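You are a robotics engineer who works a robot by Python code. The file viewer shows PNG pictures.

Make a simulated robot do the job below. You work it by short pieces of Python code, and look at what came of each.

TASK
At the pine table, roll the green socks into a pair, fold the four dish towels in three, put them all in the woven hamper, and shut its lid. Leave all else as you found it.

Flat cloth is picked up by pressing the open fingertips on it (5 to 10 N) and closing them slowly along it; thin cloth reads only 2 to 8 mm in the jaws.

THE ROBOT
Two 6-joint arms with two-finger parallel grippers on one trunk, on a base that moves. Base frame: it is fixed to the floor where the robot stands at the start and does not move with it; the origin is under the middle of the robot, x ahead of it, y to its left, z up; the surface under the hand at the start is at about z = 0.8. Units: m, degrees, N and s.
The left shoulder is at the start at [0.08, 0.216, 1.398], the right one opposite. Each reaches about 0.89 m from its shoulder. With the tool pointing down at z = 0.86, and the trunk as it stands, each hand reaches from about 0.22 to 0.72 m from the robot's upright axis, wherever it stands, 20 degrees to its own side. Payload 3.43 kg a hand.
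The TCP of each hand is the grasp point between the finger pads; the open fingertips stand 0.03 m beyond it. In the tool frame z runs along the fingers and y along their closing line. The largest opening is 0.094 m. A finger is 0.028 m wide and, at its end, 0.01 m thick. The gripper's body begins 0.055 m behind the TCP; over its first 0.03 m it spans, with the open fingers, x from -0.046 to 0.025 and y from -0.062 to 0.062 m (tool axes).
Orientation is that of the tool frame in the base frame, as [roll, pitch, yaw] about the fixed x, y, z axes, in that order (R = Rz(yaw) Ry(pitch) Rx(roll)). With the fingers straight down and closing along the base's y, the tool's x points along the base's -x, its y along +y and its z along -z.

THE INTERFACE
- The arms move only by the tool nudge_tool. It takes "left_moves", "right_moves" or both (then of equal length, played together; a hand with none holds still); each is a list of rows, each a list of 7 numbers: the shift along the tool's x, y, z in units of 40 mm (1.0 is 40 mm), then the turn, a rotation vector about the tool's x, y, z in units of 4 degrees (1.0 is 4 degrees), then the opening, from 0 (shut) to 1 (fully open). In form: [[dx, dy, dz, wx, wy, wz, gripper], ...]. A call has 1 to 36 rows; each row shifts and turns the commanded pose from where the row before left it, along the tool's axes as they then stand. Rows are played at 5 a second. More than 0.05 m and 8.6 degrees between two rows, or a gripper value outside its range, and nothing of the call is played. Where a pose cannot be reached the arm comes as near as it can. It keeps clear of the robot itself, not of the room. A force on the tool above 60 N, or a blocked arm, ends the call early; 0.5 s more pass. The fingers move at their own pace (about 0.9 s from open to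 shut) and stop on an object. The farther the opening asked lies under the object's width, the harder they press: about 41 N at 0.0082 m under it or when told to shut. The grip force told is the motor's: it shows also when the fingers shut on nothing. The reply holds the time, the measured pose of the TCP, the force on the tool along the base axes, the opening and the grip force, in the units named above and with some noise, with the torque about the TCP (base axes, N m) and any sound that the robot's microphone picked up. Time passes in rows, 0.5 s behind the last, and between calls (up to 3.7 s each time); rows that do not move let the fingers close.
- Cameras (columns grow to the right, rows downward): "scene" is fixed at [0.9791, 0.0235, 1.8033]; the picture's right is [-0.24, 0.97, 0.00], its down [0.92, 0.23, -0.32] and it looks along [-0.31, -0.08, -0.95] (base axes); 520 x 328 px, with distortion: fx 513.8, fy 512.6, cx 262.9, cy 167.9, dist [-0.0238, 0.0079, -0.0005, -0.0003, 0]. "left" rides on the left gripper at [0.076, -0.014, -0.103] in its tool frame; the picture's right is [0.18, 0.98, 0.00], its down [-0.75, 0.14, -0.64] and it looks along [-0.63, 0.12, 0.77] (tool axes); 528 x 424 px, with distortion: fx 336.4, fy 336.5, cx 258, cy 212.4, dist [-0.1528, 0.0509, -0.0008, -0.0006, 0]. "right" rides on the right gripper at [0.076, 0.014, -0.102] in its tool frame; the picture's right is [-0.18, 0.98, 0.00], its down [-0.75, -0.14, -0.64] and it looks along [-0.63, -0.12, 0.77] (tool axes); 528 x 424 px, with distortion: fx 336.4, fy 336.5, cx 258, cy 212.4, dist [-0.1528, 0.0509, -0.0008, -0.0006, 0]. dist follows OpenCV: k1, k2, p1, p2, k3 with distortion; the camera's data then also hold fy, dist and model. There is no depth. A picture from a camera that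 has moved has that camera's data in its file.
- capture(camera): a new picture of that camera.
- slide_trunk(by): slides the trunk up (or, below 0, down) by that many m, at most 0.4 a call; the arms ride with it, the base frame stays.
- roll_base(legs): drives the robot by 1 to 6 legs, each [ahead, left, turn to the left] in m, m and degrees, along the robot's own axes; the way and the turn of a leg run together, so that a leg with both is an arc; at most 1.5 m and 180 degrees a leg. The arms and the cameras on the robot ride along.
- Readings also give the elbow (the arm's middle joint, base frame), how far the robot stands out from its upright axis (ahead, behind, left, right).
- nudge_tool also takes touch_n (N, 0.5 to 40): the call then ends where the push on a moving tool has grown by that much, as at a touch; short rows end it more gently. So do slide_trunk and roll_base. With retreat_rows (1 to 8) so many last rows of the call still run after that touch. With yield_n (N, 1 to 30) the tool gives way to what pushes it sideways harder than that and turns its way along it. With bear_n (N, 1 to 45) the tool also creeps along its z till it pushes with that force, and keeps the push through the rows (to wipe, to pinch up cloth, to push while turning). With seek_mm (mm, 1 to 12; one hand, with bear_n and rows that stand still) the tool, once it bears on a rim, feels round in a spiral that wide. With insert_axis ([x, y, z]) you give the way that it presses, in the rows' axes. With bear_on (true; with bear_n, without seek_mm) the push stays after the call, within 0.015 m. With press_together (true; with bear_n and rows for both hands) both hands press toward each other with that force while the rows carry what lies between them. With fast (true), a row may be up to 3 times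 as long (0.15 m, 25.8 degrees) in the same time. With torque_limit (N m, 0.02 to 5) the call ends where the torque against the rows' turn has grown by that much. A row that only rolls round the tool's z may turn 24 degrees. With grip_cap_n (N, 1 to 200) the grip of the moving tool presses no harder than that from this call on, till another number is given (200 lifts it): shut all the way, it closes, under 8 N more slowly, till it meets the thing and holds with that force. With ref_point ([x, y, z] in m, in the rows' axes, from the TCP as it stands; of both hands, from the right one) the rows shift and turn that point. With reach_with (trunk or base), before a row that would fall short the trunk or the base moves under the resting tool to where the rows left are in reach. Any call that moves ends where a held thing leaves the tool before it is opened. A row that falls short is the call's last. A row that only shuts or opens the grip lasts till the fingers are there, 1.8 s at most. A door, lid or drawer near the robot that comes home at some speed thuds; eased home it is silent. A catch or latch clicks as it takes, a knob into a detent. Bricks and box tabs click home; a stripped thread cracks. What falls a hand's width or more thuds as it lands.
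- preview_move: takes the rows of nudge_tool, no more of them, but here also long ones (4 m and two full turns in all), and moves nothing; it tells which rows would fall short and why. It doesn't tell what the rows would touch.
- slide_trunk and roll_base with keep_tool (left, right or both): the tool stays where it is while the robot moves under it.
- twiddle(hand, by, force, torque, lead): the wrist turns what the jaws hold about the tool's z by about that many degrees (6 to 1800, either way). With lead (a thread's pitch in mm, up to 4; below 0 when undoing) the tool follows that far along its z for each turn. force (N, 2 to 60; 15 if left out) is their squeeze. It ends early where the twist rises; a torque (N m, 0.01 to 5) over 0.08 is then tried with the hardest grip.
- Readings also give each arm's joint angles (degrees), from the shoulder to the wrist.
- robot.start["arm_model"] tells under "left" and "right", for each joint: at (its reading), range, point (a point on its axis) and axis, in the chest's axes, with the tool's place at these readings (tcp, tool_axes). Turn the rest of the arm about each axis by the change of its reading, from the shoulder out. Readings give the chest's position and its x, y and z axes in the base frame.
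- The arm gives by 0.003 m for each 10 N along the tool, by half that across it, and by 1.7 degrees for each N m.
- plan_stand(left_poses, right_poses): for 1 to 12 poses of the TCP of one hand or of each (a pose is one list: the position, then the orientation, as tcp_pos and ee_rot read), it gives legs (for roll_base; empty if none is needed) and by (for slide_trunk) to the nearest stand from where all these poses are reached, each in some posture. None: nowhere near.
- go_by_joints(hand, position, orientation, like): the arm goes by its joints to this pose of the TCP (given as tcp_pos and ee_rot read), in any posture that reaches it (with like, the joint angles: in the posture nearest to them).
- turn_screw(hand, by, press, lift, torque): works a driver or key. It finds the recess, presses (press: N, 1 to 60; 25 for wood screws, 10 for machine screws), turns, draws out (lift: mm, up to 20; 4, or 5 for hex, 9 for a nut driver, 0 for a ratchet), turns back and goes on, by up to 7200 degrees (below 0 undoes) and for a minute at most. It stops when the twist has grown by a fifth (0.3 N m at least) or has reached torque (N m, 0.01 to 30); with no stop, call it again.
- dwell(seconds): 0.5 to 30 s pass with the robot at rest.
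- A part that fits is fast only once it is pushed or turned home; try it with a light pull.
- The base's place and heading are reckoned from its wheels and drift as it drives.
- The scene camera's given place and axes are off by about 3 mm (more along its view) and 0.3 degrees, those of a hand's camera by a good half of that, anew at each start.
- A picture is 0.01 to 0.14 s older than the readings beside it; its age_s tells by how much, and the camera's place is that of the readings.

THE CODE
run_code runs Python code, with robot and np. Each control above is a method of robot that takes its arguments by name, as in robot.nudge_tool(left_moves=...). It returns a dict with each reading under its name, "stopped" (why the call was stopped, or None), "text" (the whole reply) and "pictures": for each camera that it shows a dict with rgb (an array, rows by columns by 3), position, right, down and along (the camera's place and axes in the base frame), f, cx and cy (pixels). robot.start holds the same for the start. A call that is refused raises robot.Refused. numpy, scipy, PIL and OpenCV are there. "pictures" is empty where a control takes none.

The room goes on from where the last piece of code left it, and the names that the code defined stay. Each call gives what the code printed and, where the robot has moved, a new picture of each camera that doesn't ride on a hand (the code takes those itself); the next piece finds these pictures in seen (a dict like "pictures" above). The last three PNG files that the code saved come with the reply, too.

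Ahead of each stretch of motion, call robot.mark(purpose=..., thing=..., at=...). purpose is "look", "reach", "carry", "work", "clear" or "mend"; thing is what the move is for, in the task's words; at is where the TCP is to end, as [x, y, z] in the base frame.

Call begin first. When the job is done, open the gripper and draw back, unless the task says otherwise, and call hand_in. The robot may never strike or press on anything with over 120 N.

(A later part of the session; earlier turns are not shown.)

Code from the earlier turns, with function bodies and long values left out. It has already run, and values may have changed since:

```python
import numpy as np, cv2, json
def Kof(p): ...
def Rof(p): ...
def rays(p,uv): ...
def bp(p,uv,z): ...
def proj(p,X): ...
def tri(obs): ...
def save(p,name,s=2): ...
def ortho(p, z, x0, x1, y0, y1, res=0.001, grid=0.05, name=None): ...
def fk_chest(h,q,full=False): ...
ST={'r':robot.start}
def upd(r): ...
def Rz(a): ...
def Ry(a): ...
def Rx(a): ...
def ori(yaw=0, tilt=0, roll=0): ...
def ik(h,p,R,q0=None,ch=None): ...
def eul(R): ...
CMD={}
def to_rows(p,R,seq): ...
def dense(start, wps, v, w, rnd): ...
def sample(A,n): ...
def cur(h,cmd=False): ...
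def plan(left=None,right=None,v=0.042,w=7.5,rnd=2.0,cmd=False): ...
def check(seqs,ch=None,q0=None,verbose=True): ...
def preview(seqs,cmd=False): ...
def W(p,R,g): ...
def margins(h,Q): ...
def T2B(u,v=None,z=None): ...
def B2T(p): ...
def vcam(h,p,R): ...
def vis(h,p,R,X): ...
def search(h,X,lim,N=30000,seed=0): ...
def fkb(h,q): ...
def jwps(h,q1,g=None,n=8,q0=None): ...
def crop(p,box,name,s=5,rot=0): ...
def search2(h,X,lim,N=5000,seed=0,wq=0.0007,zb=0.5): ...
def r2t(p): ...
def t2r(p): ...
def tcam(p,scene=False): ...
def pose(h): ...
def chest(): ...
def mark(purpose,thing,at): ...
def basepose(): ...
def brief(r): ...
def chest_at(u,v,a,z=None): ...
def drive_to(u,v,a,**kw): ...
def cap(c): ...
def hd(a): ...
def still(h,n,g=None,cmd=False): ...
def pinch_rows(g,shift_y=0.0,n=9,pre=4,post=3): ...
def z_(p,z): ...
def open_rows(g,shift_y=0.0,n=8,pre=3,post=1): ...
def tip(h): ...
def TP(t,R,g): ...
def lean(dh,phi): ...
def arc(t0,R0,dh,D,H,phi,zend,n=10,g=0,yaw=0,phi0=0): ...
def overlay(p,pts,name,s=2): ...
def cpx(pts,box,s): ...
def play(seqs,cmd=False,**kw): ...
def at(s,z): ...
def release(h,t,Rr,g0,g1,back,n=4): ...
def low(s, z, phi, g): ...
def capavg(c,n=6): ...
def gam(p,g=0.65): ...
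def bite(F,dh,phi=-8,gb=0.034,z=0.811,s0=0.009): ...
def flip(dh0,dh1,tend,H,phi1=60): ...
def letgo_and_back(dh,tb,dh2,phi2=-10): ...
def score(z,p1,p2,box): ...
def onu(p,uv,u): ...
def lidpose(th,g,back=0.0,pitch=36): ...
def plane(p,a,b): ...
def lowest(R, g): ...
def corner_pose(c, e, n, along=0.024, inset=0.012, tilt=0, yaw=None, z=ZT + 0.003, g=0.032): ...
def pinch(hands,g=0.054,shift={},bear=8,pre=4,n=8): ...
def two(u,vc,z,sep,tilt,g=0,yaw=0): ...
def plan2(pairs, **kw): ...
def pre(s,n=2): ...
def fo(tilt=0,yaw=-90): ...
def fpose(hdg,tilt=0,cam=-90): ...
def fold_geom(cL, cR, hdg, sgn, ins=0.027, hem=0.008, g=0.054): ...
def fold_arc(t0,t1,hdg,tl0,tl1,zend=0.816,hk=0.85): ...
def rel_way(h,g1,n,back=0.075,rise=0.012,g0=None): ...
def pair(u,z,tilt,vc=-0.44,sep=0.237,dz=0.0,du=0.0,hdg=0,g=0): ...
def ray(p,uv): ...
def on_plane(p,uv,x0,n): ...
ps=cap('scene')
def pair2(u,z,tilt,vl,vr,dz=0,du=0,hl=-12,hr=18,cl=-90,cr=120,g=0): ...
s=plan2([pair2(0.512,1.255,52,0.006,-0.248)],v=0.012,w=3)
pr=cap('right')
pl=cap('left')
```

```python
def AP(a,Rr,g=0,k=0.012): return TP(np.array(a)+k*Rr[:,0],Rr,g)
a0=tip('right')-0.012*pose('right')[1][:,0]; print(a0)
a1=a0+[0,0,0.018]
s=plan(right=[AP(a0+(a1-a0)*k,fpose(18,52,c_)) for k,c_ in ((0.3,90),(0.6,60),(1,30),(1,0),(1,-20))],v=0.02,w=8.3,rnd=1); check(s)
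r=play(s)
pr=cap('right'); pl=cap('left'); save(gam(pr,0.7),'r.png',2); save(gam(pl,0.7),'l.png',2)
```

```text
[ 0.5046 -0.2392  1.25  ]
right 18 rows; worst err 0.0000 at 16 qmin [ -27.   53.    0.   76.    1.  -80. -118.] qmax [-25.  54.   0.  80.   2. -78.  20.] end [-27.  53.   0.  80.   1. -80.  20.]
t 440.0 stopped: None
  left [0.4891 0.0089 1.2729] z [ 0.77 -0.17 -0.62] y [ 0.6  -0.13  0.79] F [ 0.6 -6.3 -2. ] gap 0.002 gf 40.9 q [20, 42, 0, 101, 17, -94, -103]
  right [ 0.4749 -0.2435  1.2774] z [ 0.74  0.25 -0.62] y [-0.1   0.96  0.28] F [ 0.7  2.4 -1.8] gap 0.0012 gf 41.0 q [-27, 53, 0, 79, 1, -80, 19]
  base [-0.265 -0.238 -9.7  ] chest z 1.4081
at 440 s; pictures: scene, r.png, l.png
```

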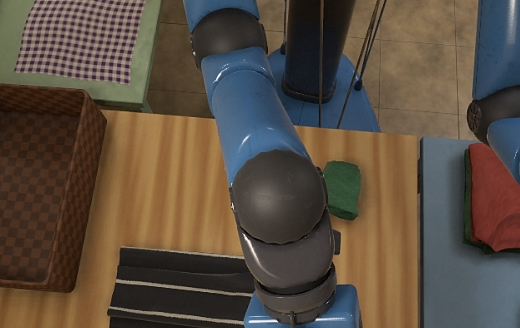

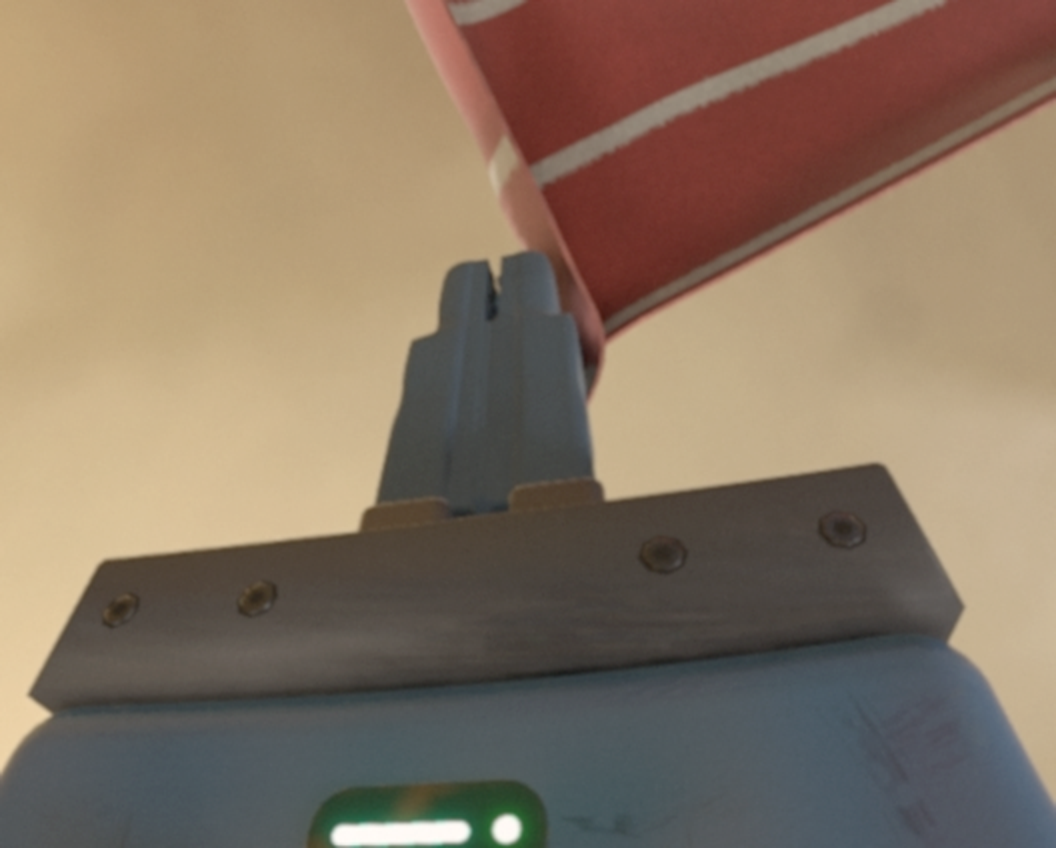

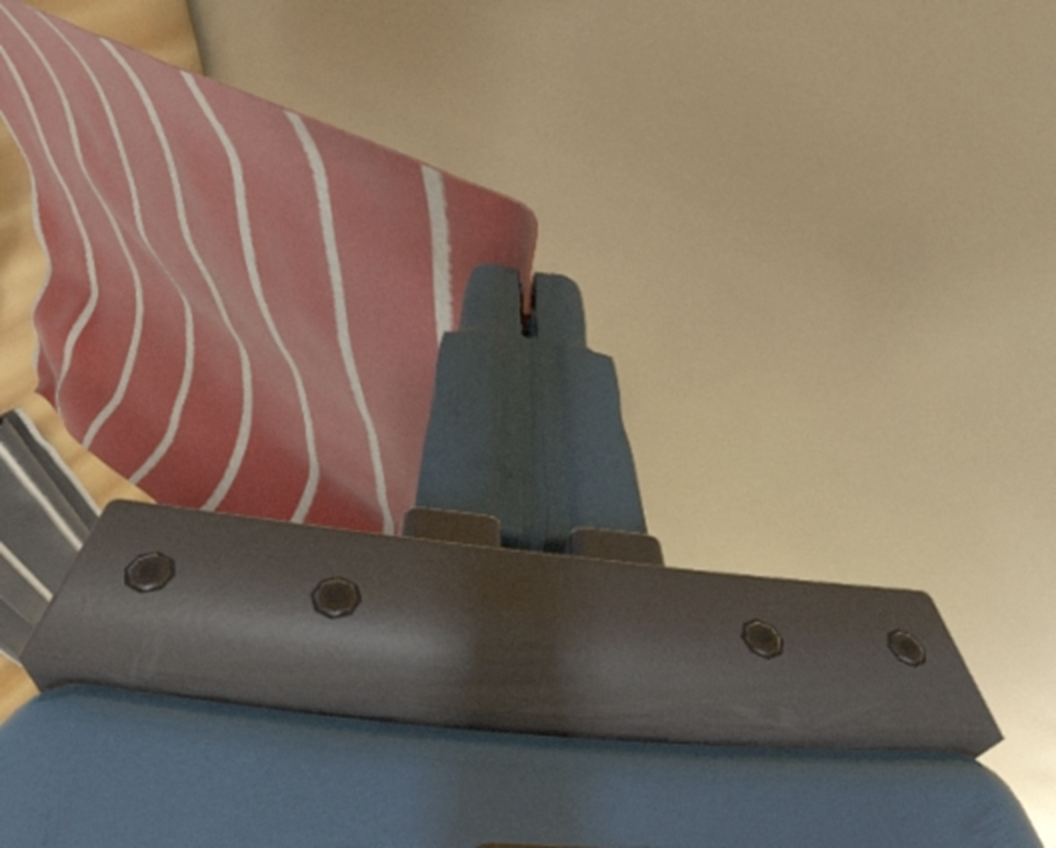

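```python
a0=tip('right')-0.02*pose('right')[1][:,0]; print(a0,np.linalg.norm(a0-tip('left')))
a1=np.array([0.512,tip('left')[1]-0.2425,1.270])
s=plan(right=[AP(a0+(a1-a0)*k,fpose(18,52,c_),k=0.02) for k,c_ in ((0.6,10),(1,42))],v=0.02,w=7,rnd=1); check(s)
r=play(s)
r=upd(robot.dwell(seconds=0.6))
pr=cap('right'); pl=cap('left'); save(gam(pr,0.7),'r.png',2); save(gam(pl,0.7),'l.png',2)
```

```text
[ 0.5104 -0.2388  1.2735] 0.24332359398543635
right 10 rows; worst err 0.0000 at 8 qmin [-27.  53.   0.  78.   1. -80. -44.] qmax [-25.  53.   0.  79.   2. -79.  16.] end [-25.  53.   0.  78.   2. -79. -44.]
t 442.8 stopped: None
  left [0.4891 0.009  1.2728] z [ 0.77 -0.17 -0.62] y [ 0.6  -0.13  0.79] F [ 0.7 -5.9 -2.2] gap 0.002 gf 41.1 q [20, 42, 0, 101, 17, -94, -103]
  right [ 0.4847 -0.2614  1.277 ] z [ 0.75  0.24 -0.62] y [-0.62  0.58 -0.53] F [ 0.7  3.4 -0.8] gap 0.0012 gf 41.1 q [-25, 53, 0, 78, 2, -80, -44]
  base [-0.265 -0.238 -9.7  ] chest z 1.4081
at 444 s; pictures: scene, r.png, l.png
```

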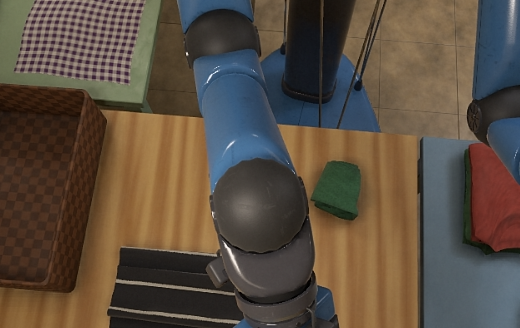

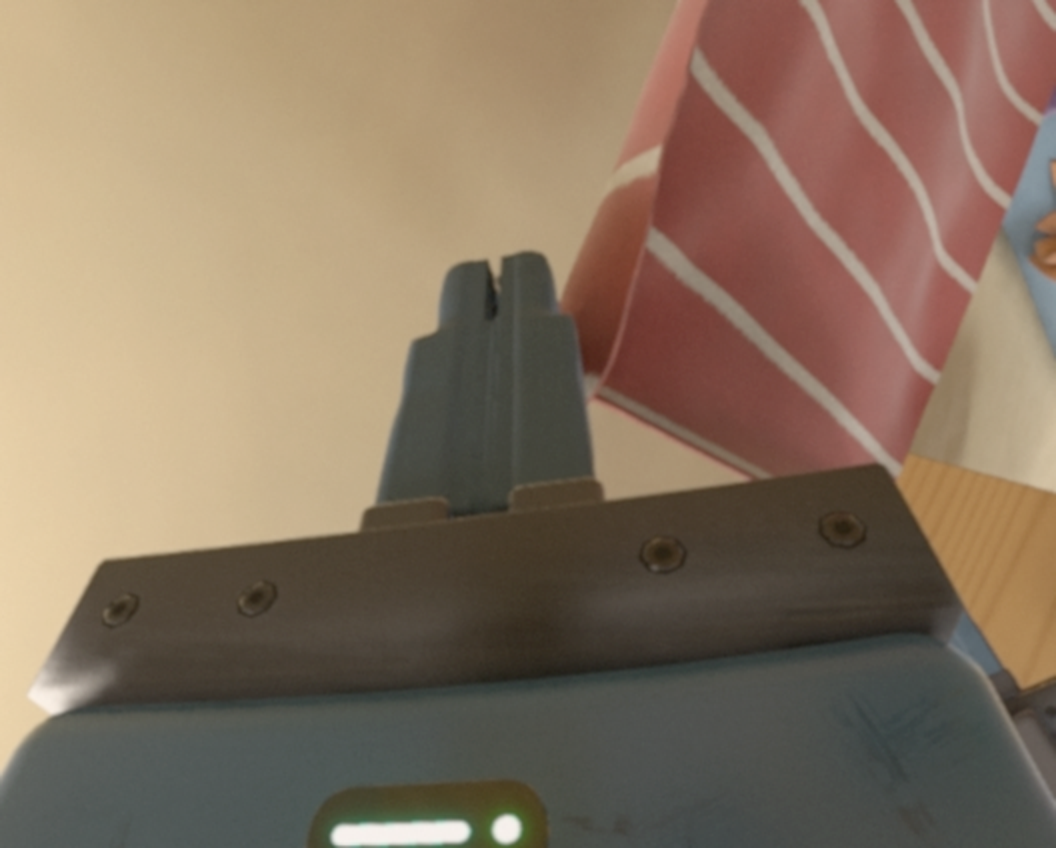

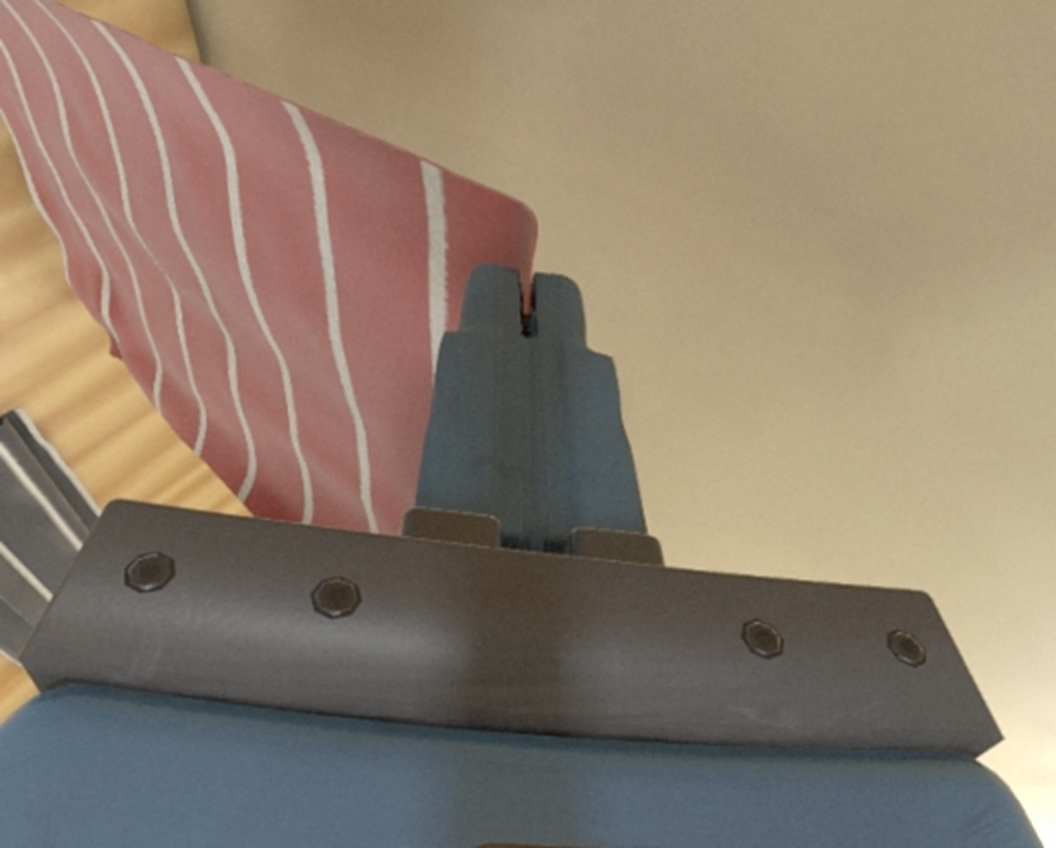

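```python
a0=tip('right')-0.02*pose('right')[1][:,0]
a1=np.array([0.514,tip('left')[1]-0.2375,1.266])
s=plan(right=[AP(a0+(a1-a0)*k,fpose(18,52,c_),k=0.02) for k,c_ in ((0.8,70),(1,100),(1,130),(1,158))],v=0.02,w=8,rnd=1); check(s)
r=play(s)
pr=cap('right'); pl=cap('left'); save(gam(pr,0.7),'r.png',2); save(gam(pl,0.7),'l.png',2)
```

```text
right 16 rows; worst err 0.0000 at 9 qmin [ -26.   53.    0.   70.    1.  -79. -159.] qmax [-25.  59.   0.  78.   2. -77. -47.] end [ -26.   59.    0.   70.    1.  -77. -159.]
t 447.5 stopped: None
  left [0.4889 0.0102 1.2728] z [ 0.77 -0.17 -0.62] y [ 0.6  -0.13  0.79] F [ 0.3 -2.3 -2.2] gap 0.002 gf 40.8 q [20, 42, 0, 101, 17, -94, -103]
  right [ 0.5051 -0.2462  1.299 ] z [ 0.75  0.24 -0.61] y [ 0.07 -0.95 -0.29] F [ 0.5 -1.5 -0.8] gap 0.0009 gf 40.9 q [-26, 59, 0, 70, 1, -77, -159]
  base [-0.265 -0.238 -9.7  ] chest z 1.4081
at 448 s; pictures: scene, r.png, l.png
```

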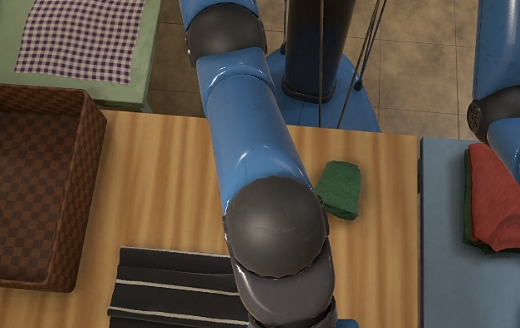

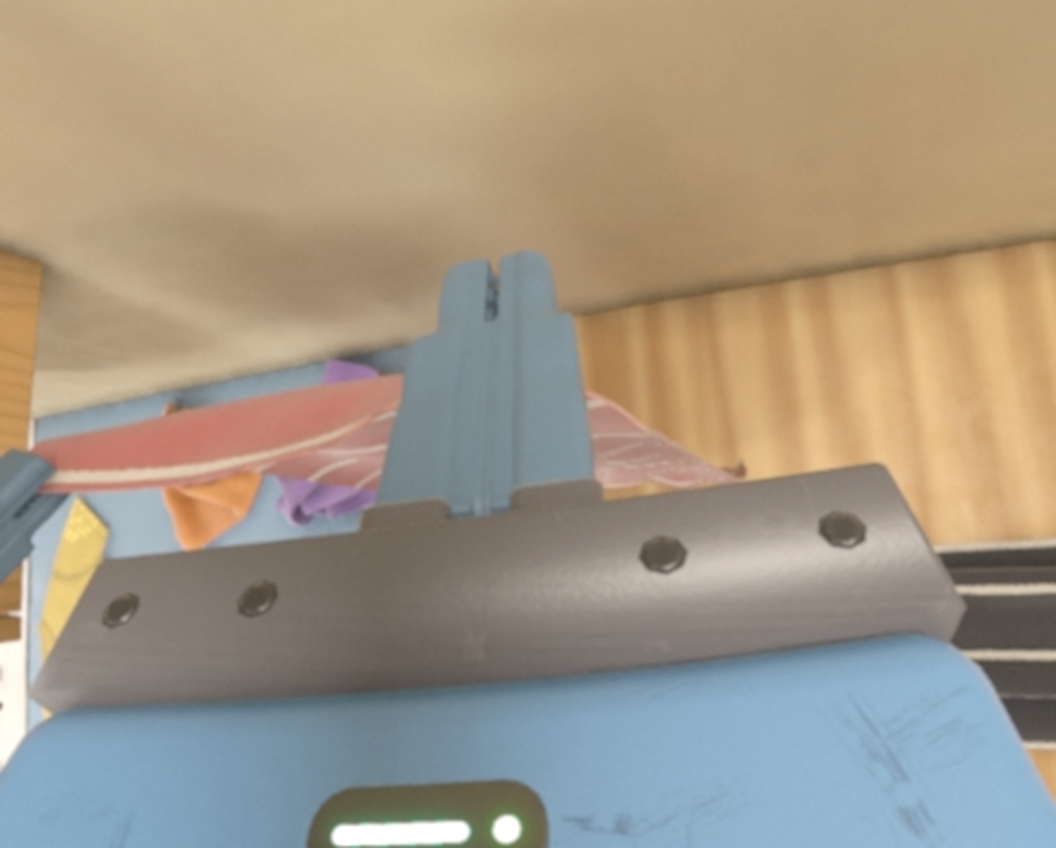

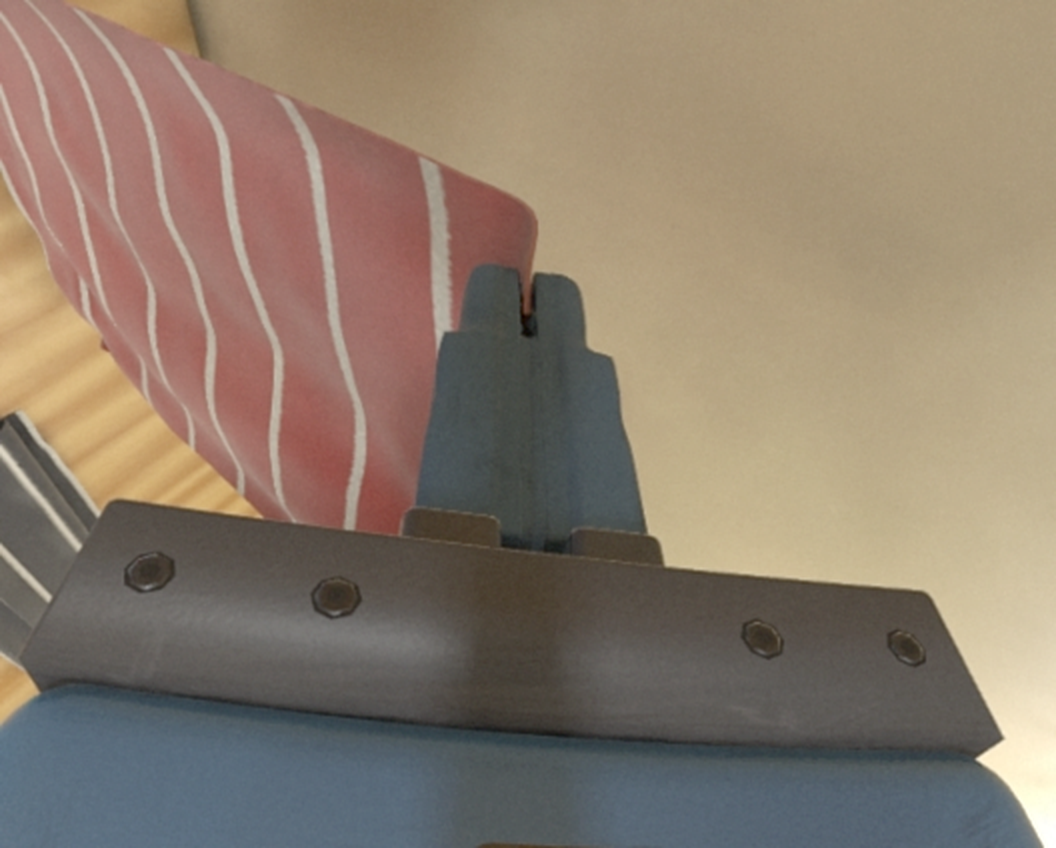

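```python
print(tri([(pl,(51.5,173.5)),(pr,(371,235))]))
def pair3(u,z,tilt,vl=0.006,sep=0.241,dz=0.011,du=0.002,hl=-12,hr=18,cr=158,g=0):
    return TP([u,vl,z],fpose(hl,tilt,-90),g),AP([u+du,vl-sep,z+dz],fpose(hr,tilt,cr),g,k=0.02)
q0={h:ST['r'][h+'_joint angles'] for h in ('left','right')}
for a in [(0.505,1.23,50),(0.357,1.078,40),(0.51,0.93,35),(0.385,0.816,42)]:
    P=pair3(*a)
    print(a,[(round(float(ik(h,x[0],x[1])[1]),4),ik(h,x[0],x[1])[0].round().tolist()) for h,x in zip(('left','right'),P)])
```

```text
(array([ 0.5107, -0.242 ,  0.8677]), [0.0029728266542784917, 0.0029728266542785415])
(0.505, 1.23, 50) [(0.0, [20.0, 40.0, 0.0, 102.0, 17.0, -94.0, -103.0]), (0.0, [-26.0, 57.0, 0.0, 71.0, 1.0, -78.0, -159.0])]
(0.357, 1.078, 40) [(0.0, [22.0, 13.0, 0.0, 122.0, 15.0, -97.0, -107.0]), (0.0, [-31.0, 31.0, 0.0, 97.0, -2.0, -88.0, -155.0])]
(0.51, 0.93, 35) [(0.0, [18.0, 30.0, 0.0, 68.0, 12.0, -65.0, -112.0]), (0.0166, [-26.0, 62.0, 0.0, 12.0, 1.0, -37.0, -160.0])]
(0.385, 0.816, 42) [(0.0, [21.0, 6.0, 0.0, 79.0, 21.0, -48.0, -122.0]), (0.0, [-30.0, 28.0, 0.0, 52.0, -3.0, -38.0, -154.0])]
at 448 s; pictures: none, as the robot has not moved
```

```python
mark('work','red dish towel',[0.35,-0.245,1.13])
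s=plan2([pair3(0.497,1.229,51),pair3(0.357,1.087,44)],v=0.018,w=6,rnd=2); check(s)
r=play(s)
ps=cap('scene'); pl=cap('left'); pr=cap('right'); save(gam(pl,0.7),'l.png',2); save(gam(pr,0.7),'r.png',2)
```

```text
left 15 rows; worst err 0.0000 at 12 qmin [  20.   11.    0.  102.   17.  -95. -107.] qmax [  23.   42.    0.  124.   17.  -93. -103.] end [  23.   11.    0.  124.   17.  -93. -107.]
right 15 rows; worst err 0.0000 at 2 qmin [ -31.   29.    0.   71.   -3.  -85. -159.] qmax [ -26.   58.    0.  100.    1.  -77. -155.] end [ -31.   29.    0.  100.   -3.  -85. -155.]
t 451.6 stopped: None
  left [0.3368 0.0096 1.1087] z [ 0.68 -0.15 -0.71] y [ 0.7  -0.14  0.7 ] F [ 2.  -3.8  0.5] gap 0.002 gf 41.5 q [23, 11, 0, 124, 17, -93, -107]
  right [ 0.3544 -0.2441  1.1327] z [ 0.66  0.22 -0.72] y [ 0.03 -0.96 -0.26] F [ 0.4 -0.4 -1. ] gap 0.0009 gf 40.9 q [-32, 29, 0, 100, -3, -85, -155]
  base [-0.265 -0.238 -9.7  ] chest z 1.4081
at 452 s; pictures: scene, l.png, r.png
```

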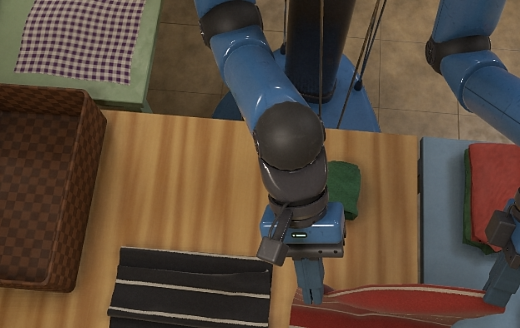

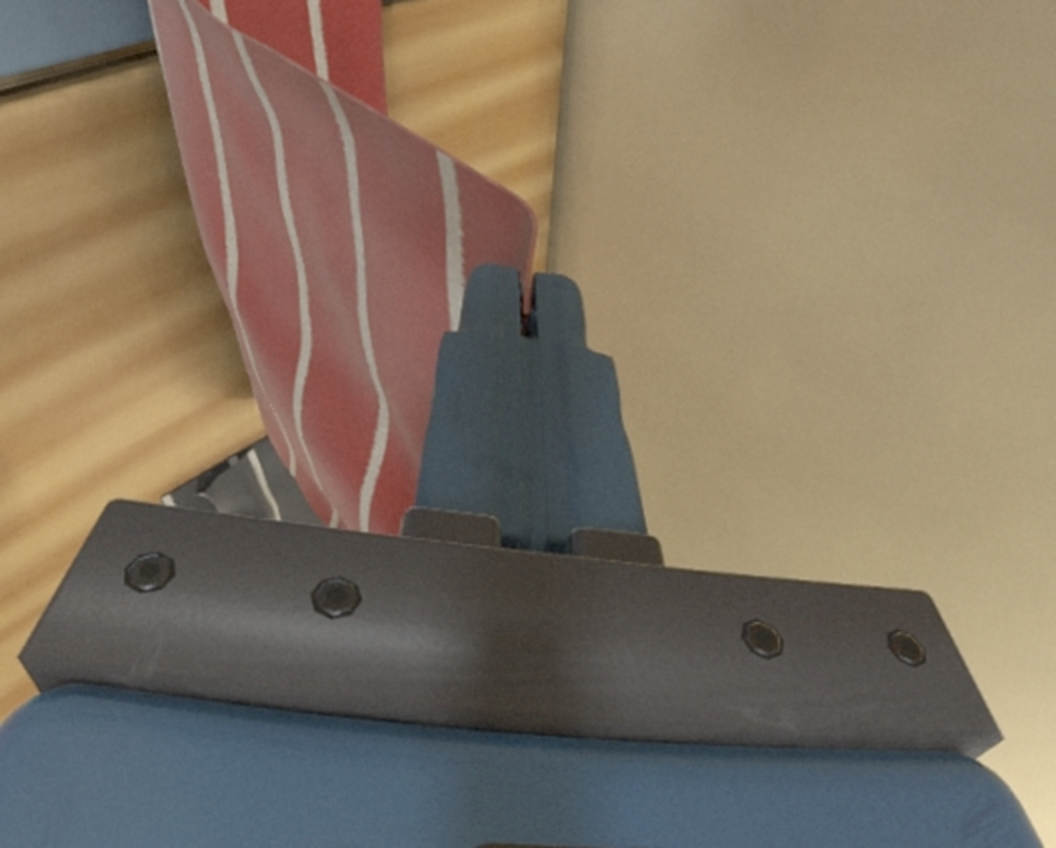

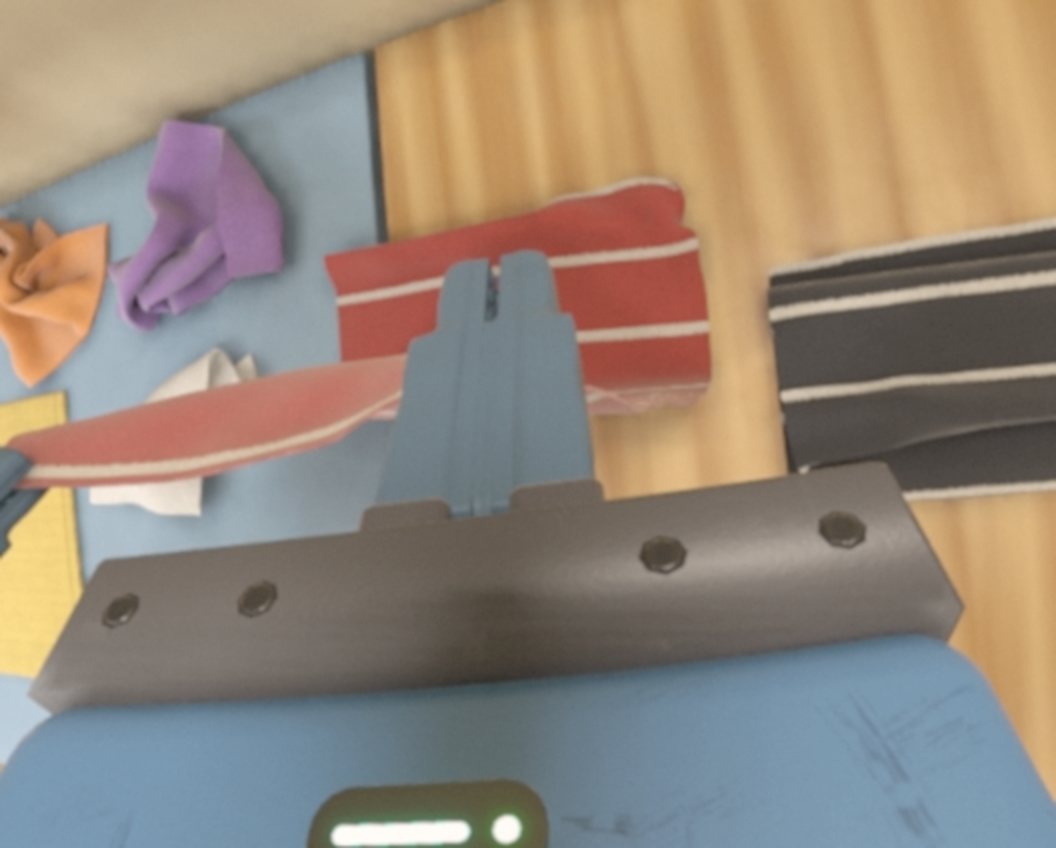

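```python
for nm,uv in [('hem L',(327,257)),('hem R',(680,185)),('hem mid',(545,205)),('s2 L',(336,301)),('s2 R',(697,243)),('s3 R',(709,326)),('fold R',(709,388))]: print(nm,bp(pr,(uv[0]/2,uv[1]/2),0.803).round(3))
print(tip('left'))
```

```text
hem L [[0.515 0.041 0.803]]
hem R [[ 0.504 -0.247  0.803]]
hem mid [[ 0.512 -0.151  0.803]]
s2 L [[0.476 0.035 0.803]]
s2 R [[ 0.463 -0.253  0.803]]
s3 R [[ 0.407 -0.253  0.803]]
fold R [[ 0.367 -0.248  0.803]]
[0.3573 0.0052 1.0873]
at 452 s; pictures: none, as the robot has not moved
```

```python
mark('work','red dish towel',[0.50,-0.235,0.98])
s=plan2([pair3(0.508,0.938,48,vl=0.018,du=-0.006)],v=0.018,w=6,rnd=2); check(s)
r=play(s)
pl=cap('left'); pr=cap('right'); save(gam(pl,0.7),'l.png',2); save(gam(pr,0.7),'r.png',2)
```

```text
left 14 rows; worst err 0.0000 at 11 qmin [  21.   11.    0.   74.   17.  -92. -119.] qmax [  23.   23.    0.  123.   21.  -54. -108.] end [  21.   23.    0.   74.   21.  -54. -119.]
right 14 rows; worst err 0.0000 at 9 qmin [ -31.   29.    0.   37.   -2.  -84. -158.] qmax [ -28.   47.    0.  100.    0.  -36. -155.] end [ -28.   47.    0.   37.    0.  -36. -158.]
t 455.9 stopped: None
  left [0.4854 0.0233 0.9577] z [ 0.72 -0.15 -0.67] y [ 0.66 -0.14  0.74] F [-0.5 -2.4 -0.4] gap 0.002 gf 41.5 q [21, 23, 0, 74, 21, -54, -119]
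  right [ 0.4951 -0.234   0.9834] z [ 0.71  0.22 -0.67] y [ 0.04 -0.96 -0.28] F [ 1.4 -0.1 -0.1] gap 0.0009 gf 40.9 q [-28, 47, 0, 38, 0, -37, -158]
  base [-0.265 -0.238 -9.7  ] chest z 1.4081
at 456 s; pictures: scene, l.png, r.png
```

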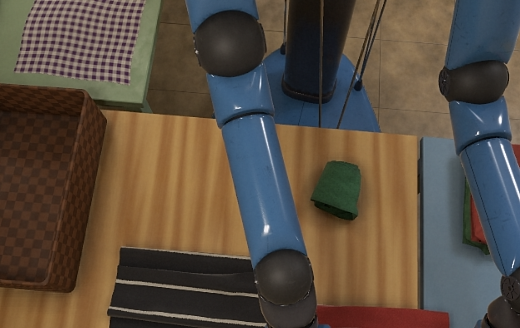

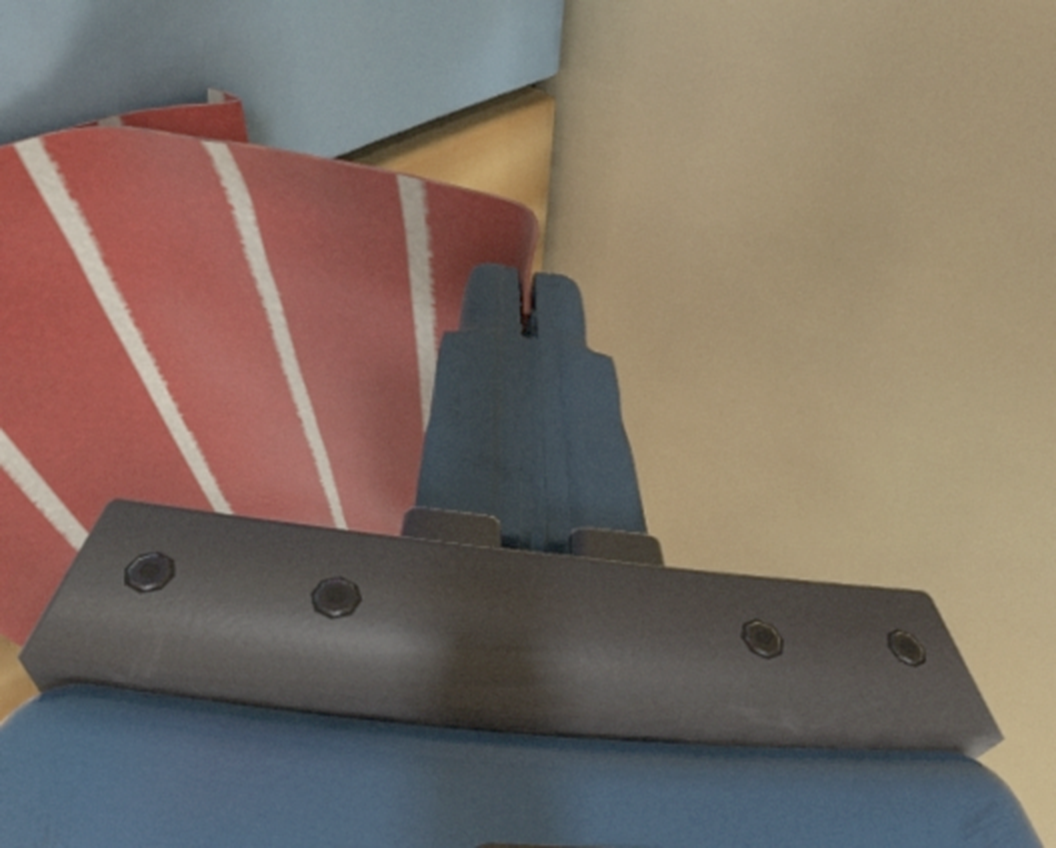

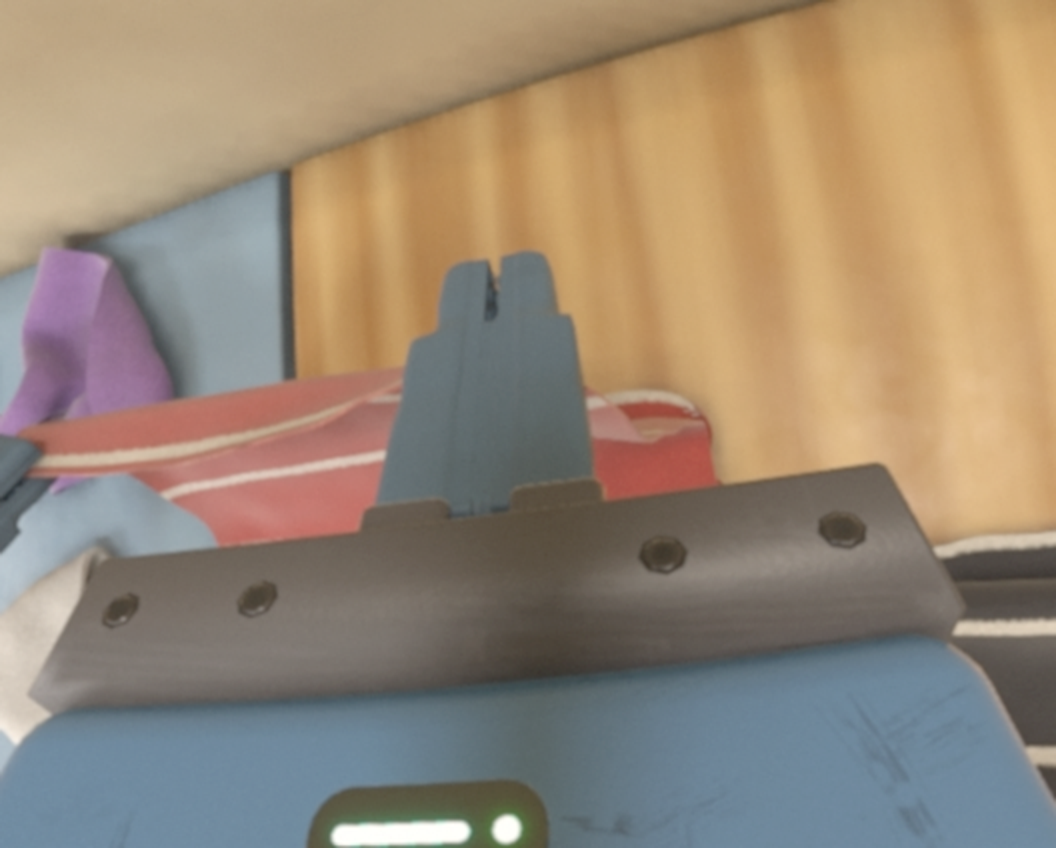

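```python
mark('work','red dish towel',[0.365,-0.235,0.85])
s=plan2([pair3(0.503,0.925,48,vl=0.019,du=-0.006),pair3(0.41,0.836,45,vl=0.02,du=-0.01,dz=0.004),pair3(0.387,0.819,44,vl=0.02,du=-0.014,dz=-0.005)],v=0.016,w=6,rnd=1.5); check(s)
r=play(s)
ps=cap('scene'); pl=cap('left'); pr=cap('right'); save(gam(pl,0.7),'l.png',2); save(gam(pr,0.7),'r.png',2)
```

```text
left 14 rows; worst err 0.0000 at 13 qmin [  21.    6.    0.   74.   21.  -53. -127.] qmax [  24.   23.    0.   79.   25.  -47. -119.] end [  24.    6.    0.   79.   25.  -47. -127.]
right 14 rows; worst err 0.0000 at 2 qmin [ -32.   26.    0.   37.   -6.  -36. -158.] qmax [ -28.   47.    0.   52.   -0.  -34. -150.] end [ -32.   26.    0.   52.   -6.  -34. -150.]
t 459.3 stopped: None
  left [0.3667 0.0243 0.8406] z [ 0.68 -0.14 -0.72] y [ 0.7  -0.15  0.7 ] F [ 2.5 -2.8  0.1] gap 0.002 gf 40.9 q [24, 6, 0, 79, 24, -46, -126]
  right [ 0.3677 -0.2309  0.8485] z [ 0.66  0.22 -0.72] y [ 0.04 -0.96 -0.26] F [ 2.9 -1.7 -0.8] gap 0.0009 gf 40.8 q [-32, 26, 0, 52, -5, -34, -151]
  base [-0.265 -0.238 -9.7  ] chest z 1.4081
at 459 s; pictures: scene, l.png, r.png
```

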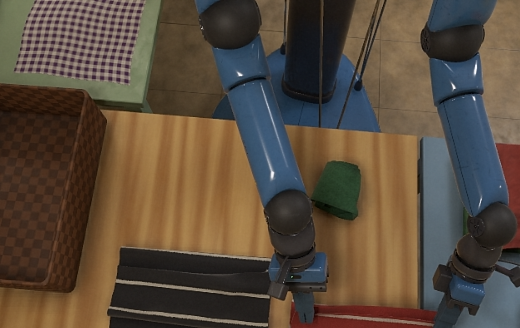

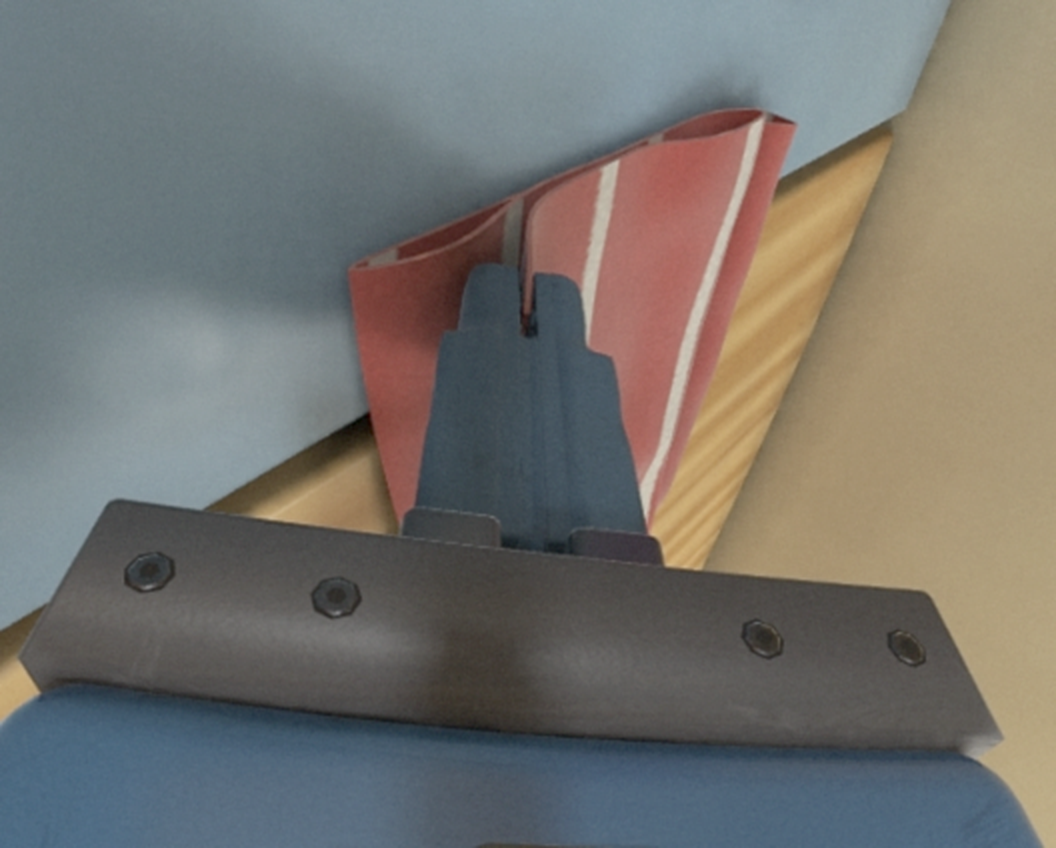

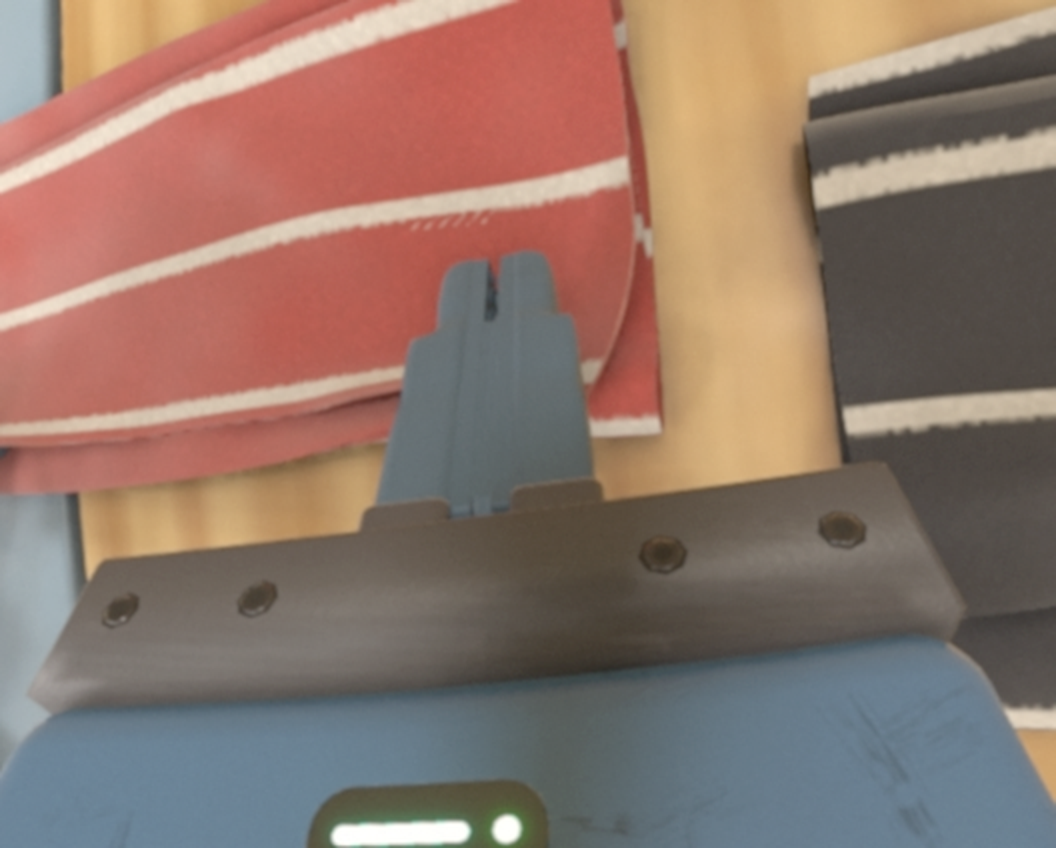

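```python
mark('clear','red dish towel',[0.27,-0.25,1.0])
sq={}
for h in ('left','right'):
    t=tip(h)+[-0.006,0,0]; Rr=pose(h)[1]; y=Rr[:,1]*np.sign(Rr[2,1])*(1 if h=='left' else 0)
    sq[h]=[TP(t,Rr,0),TP(t+y*0.004,Rr,0.15),TP(t+y*0.009,Rr,0.25),TP(t+y*0.009,Rr,0.25)]+[TP(t+y*0.009-k*Rr[:,2]+[0,0,max(0,k-0.03)*0.5],Rr,0.25+k) for k in (0.006,0.018,0.038,0.065,0.095,0.12,0.135)]
check(sq); r=play(sq)
ps=cap('scene'); pl=cap('left'); pr=capavg('right',2); save(gam(pl,0.7),'l.png',2); ortho(gam(pr,0.7),0.806,0.26,0.58,-0.45,0.10,0.0005,0.05,'o.png')
save(gam(R3t,0.7),'r3.png',2)
```

```text
left 11 rows; worst err 0.0000 at 2 qmin [  23.   -5.    0.   80.   22.  -77. -127.] qmax [  31.    6.    0.  120.   25.  -47. -121.] end [  31.   -5.    0.  120.   23.  -77. -121.]
right 11 rows; worst err 0.0000 at 4 qmin [ -33.    8.    0.   54.   -5.  -69. -153.] qmax [ -32.   24.    0.  105.   -4.  -35. -150.] end [ -33.    8.    0.  105.   -4.  -69. -153.]
t 462.0 stopped: None
  left [0.2748 0.0419 0.9962] z [ 0.68 -0.14 -0.72] y [ 0.7  -0.15  0.7 ] F [ 1.4 -3.4 -4. ] gap 0.036 gf 0.1 q [31, -5, 0, 120, 23, -76, -120]
  right [ 0.2725 -0.2607  0.9987] z [ 0.66  0.22 -0.72] y [ 0.04 -0.96 -0.26] F [ 1.3 -0.9 -1.7] gap 0.0365 gf 0.0 q [-33, 8, 0, 105, -4, -69, -153]
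  base [-0.265 -0.238 -9.7  ] chest z 1.4081
at 462 s; pictures: scene, l.png, o.png, r3.png
```

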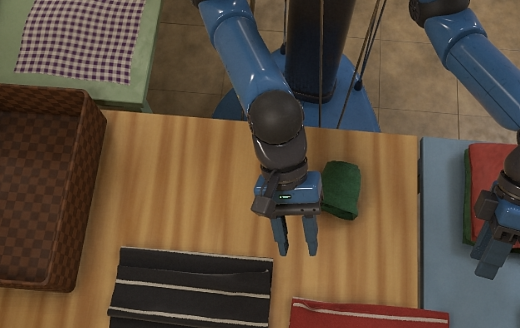

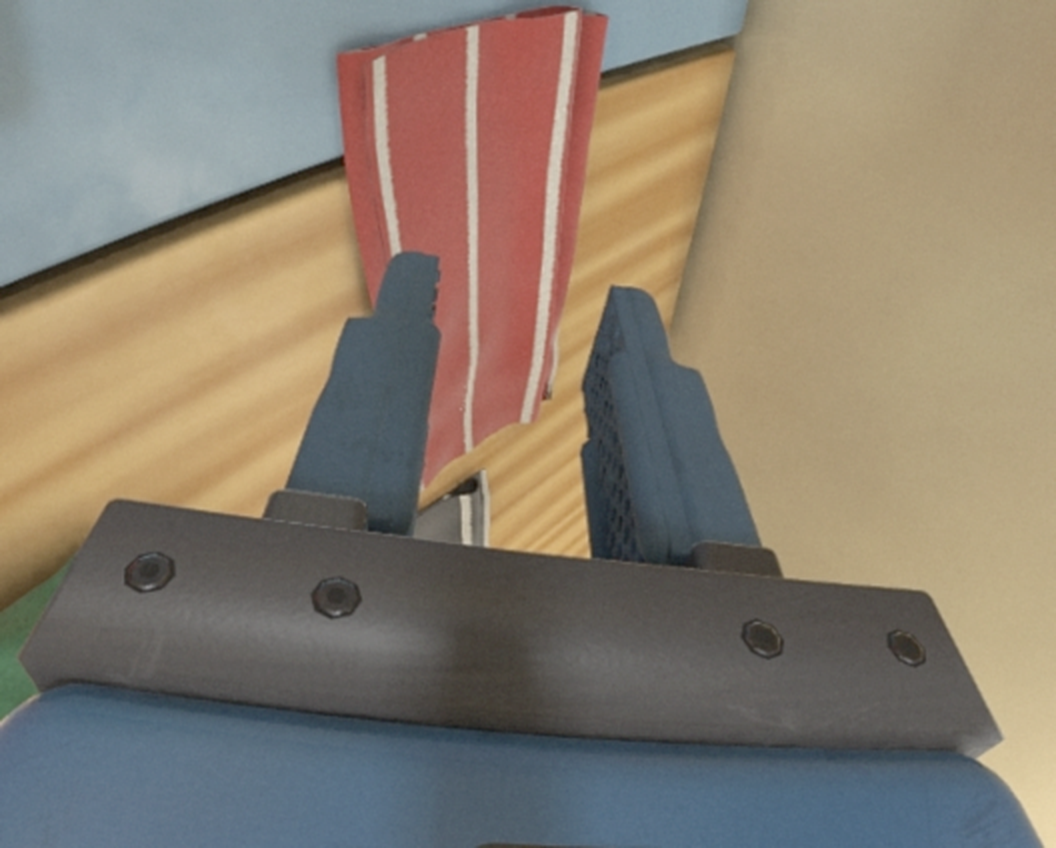

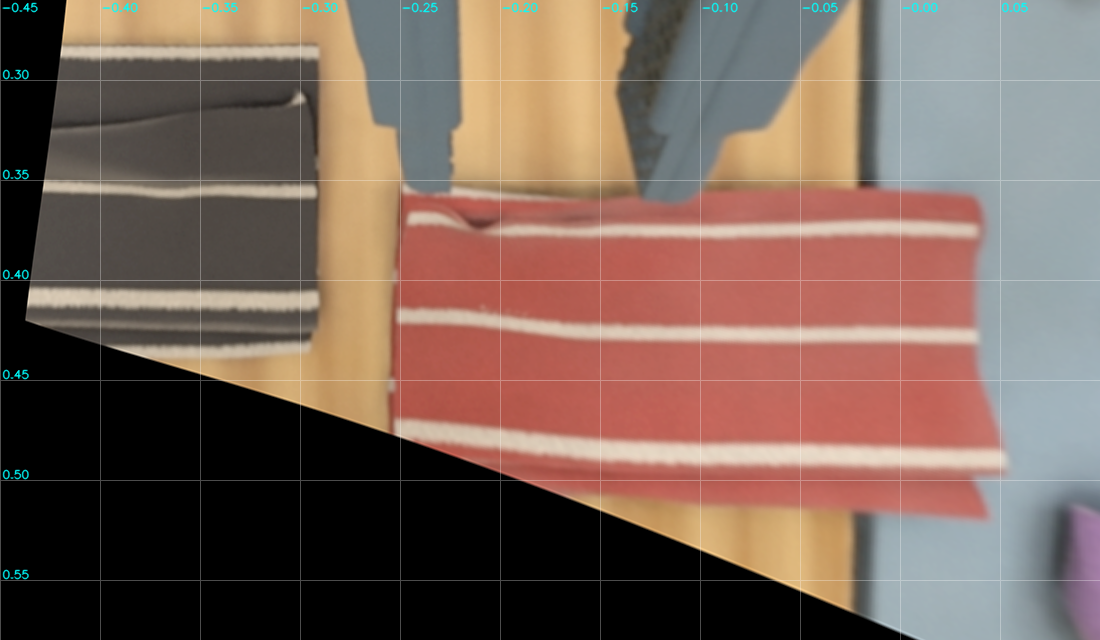

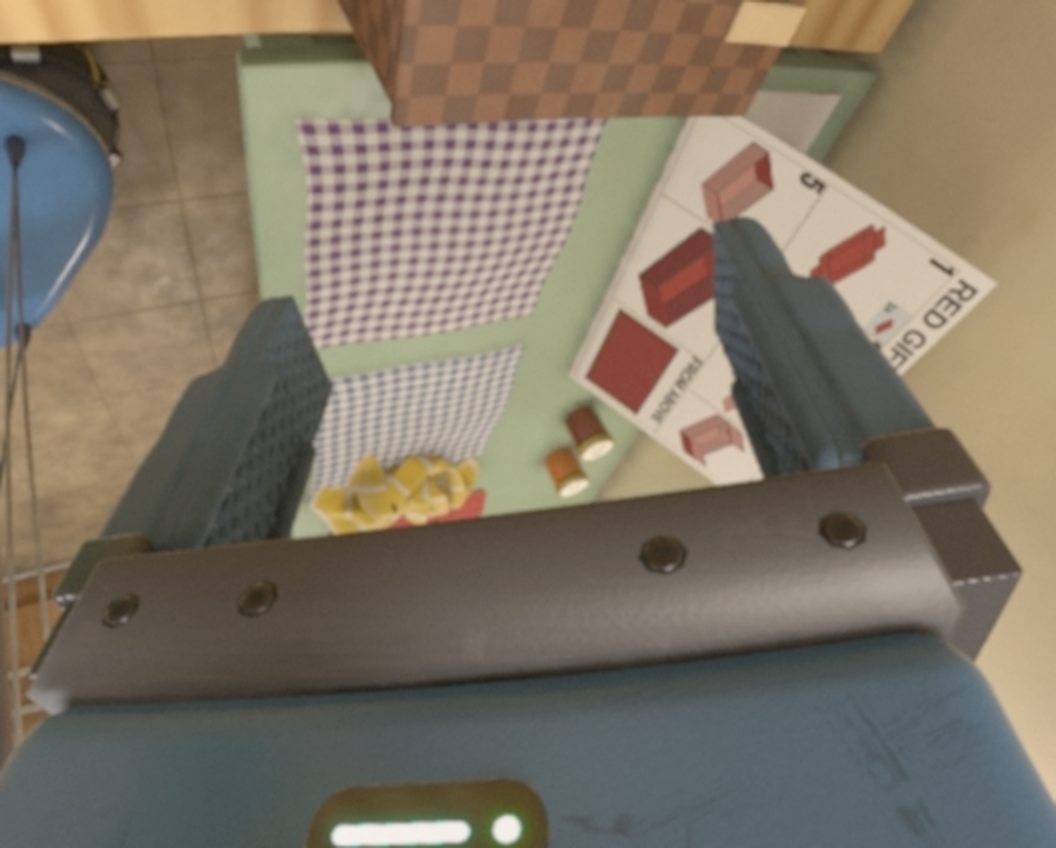

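```python
save(gam(R4t,0.7),'r4.png',2); save(gam(R2t,0.7),'r2.png',2)
print(R4t['position'],R4t['along'],R2t['position'],R2t['along'])
ortho(gam(R4t,0.7),0.0,-2.2,0.0,-1.2,1.0,0.0025,0.2,'o.png')
```

```text
[-0.2225 -0.7451  1.58  ] [-0.7451  0.3137 -0.5887] [ 0.0449 -0.4809  1.3004] [ 0.8352 -0.2182 -0.5047]
at 462 s; pictures: r4.png, r2.png, o.png
```

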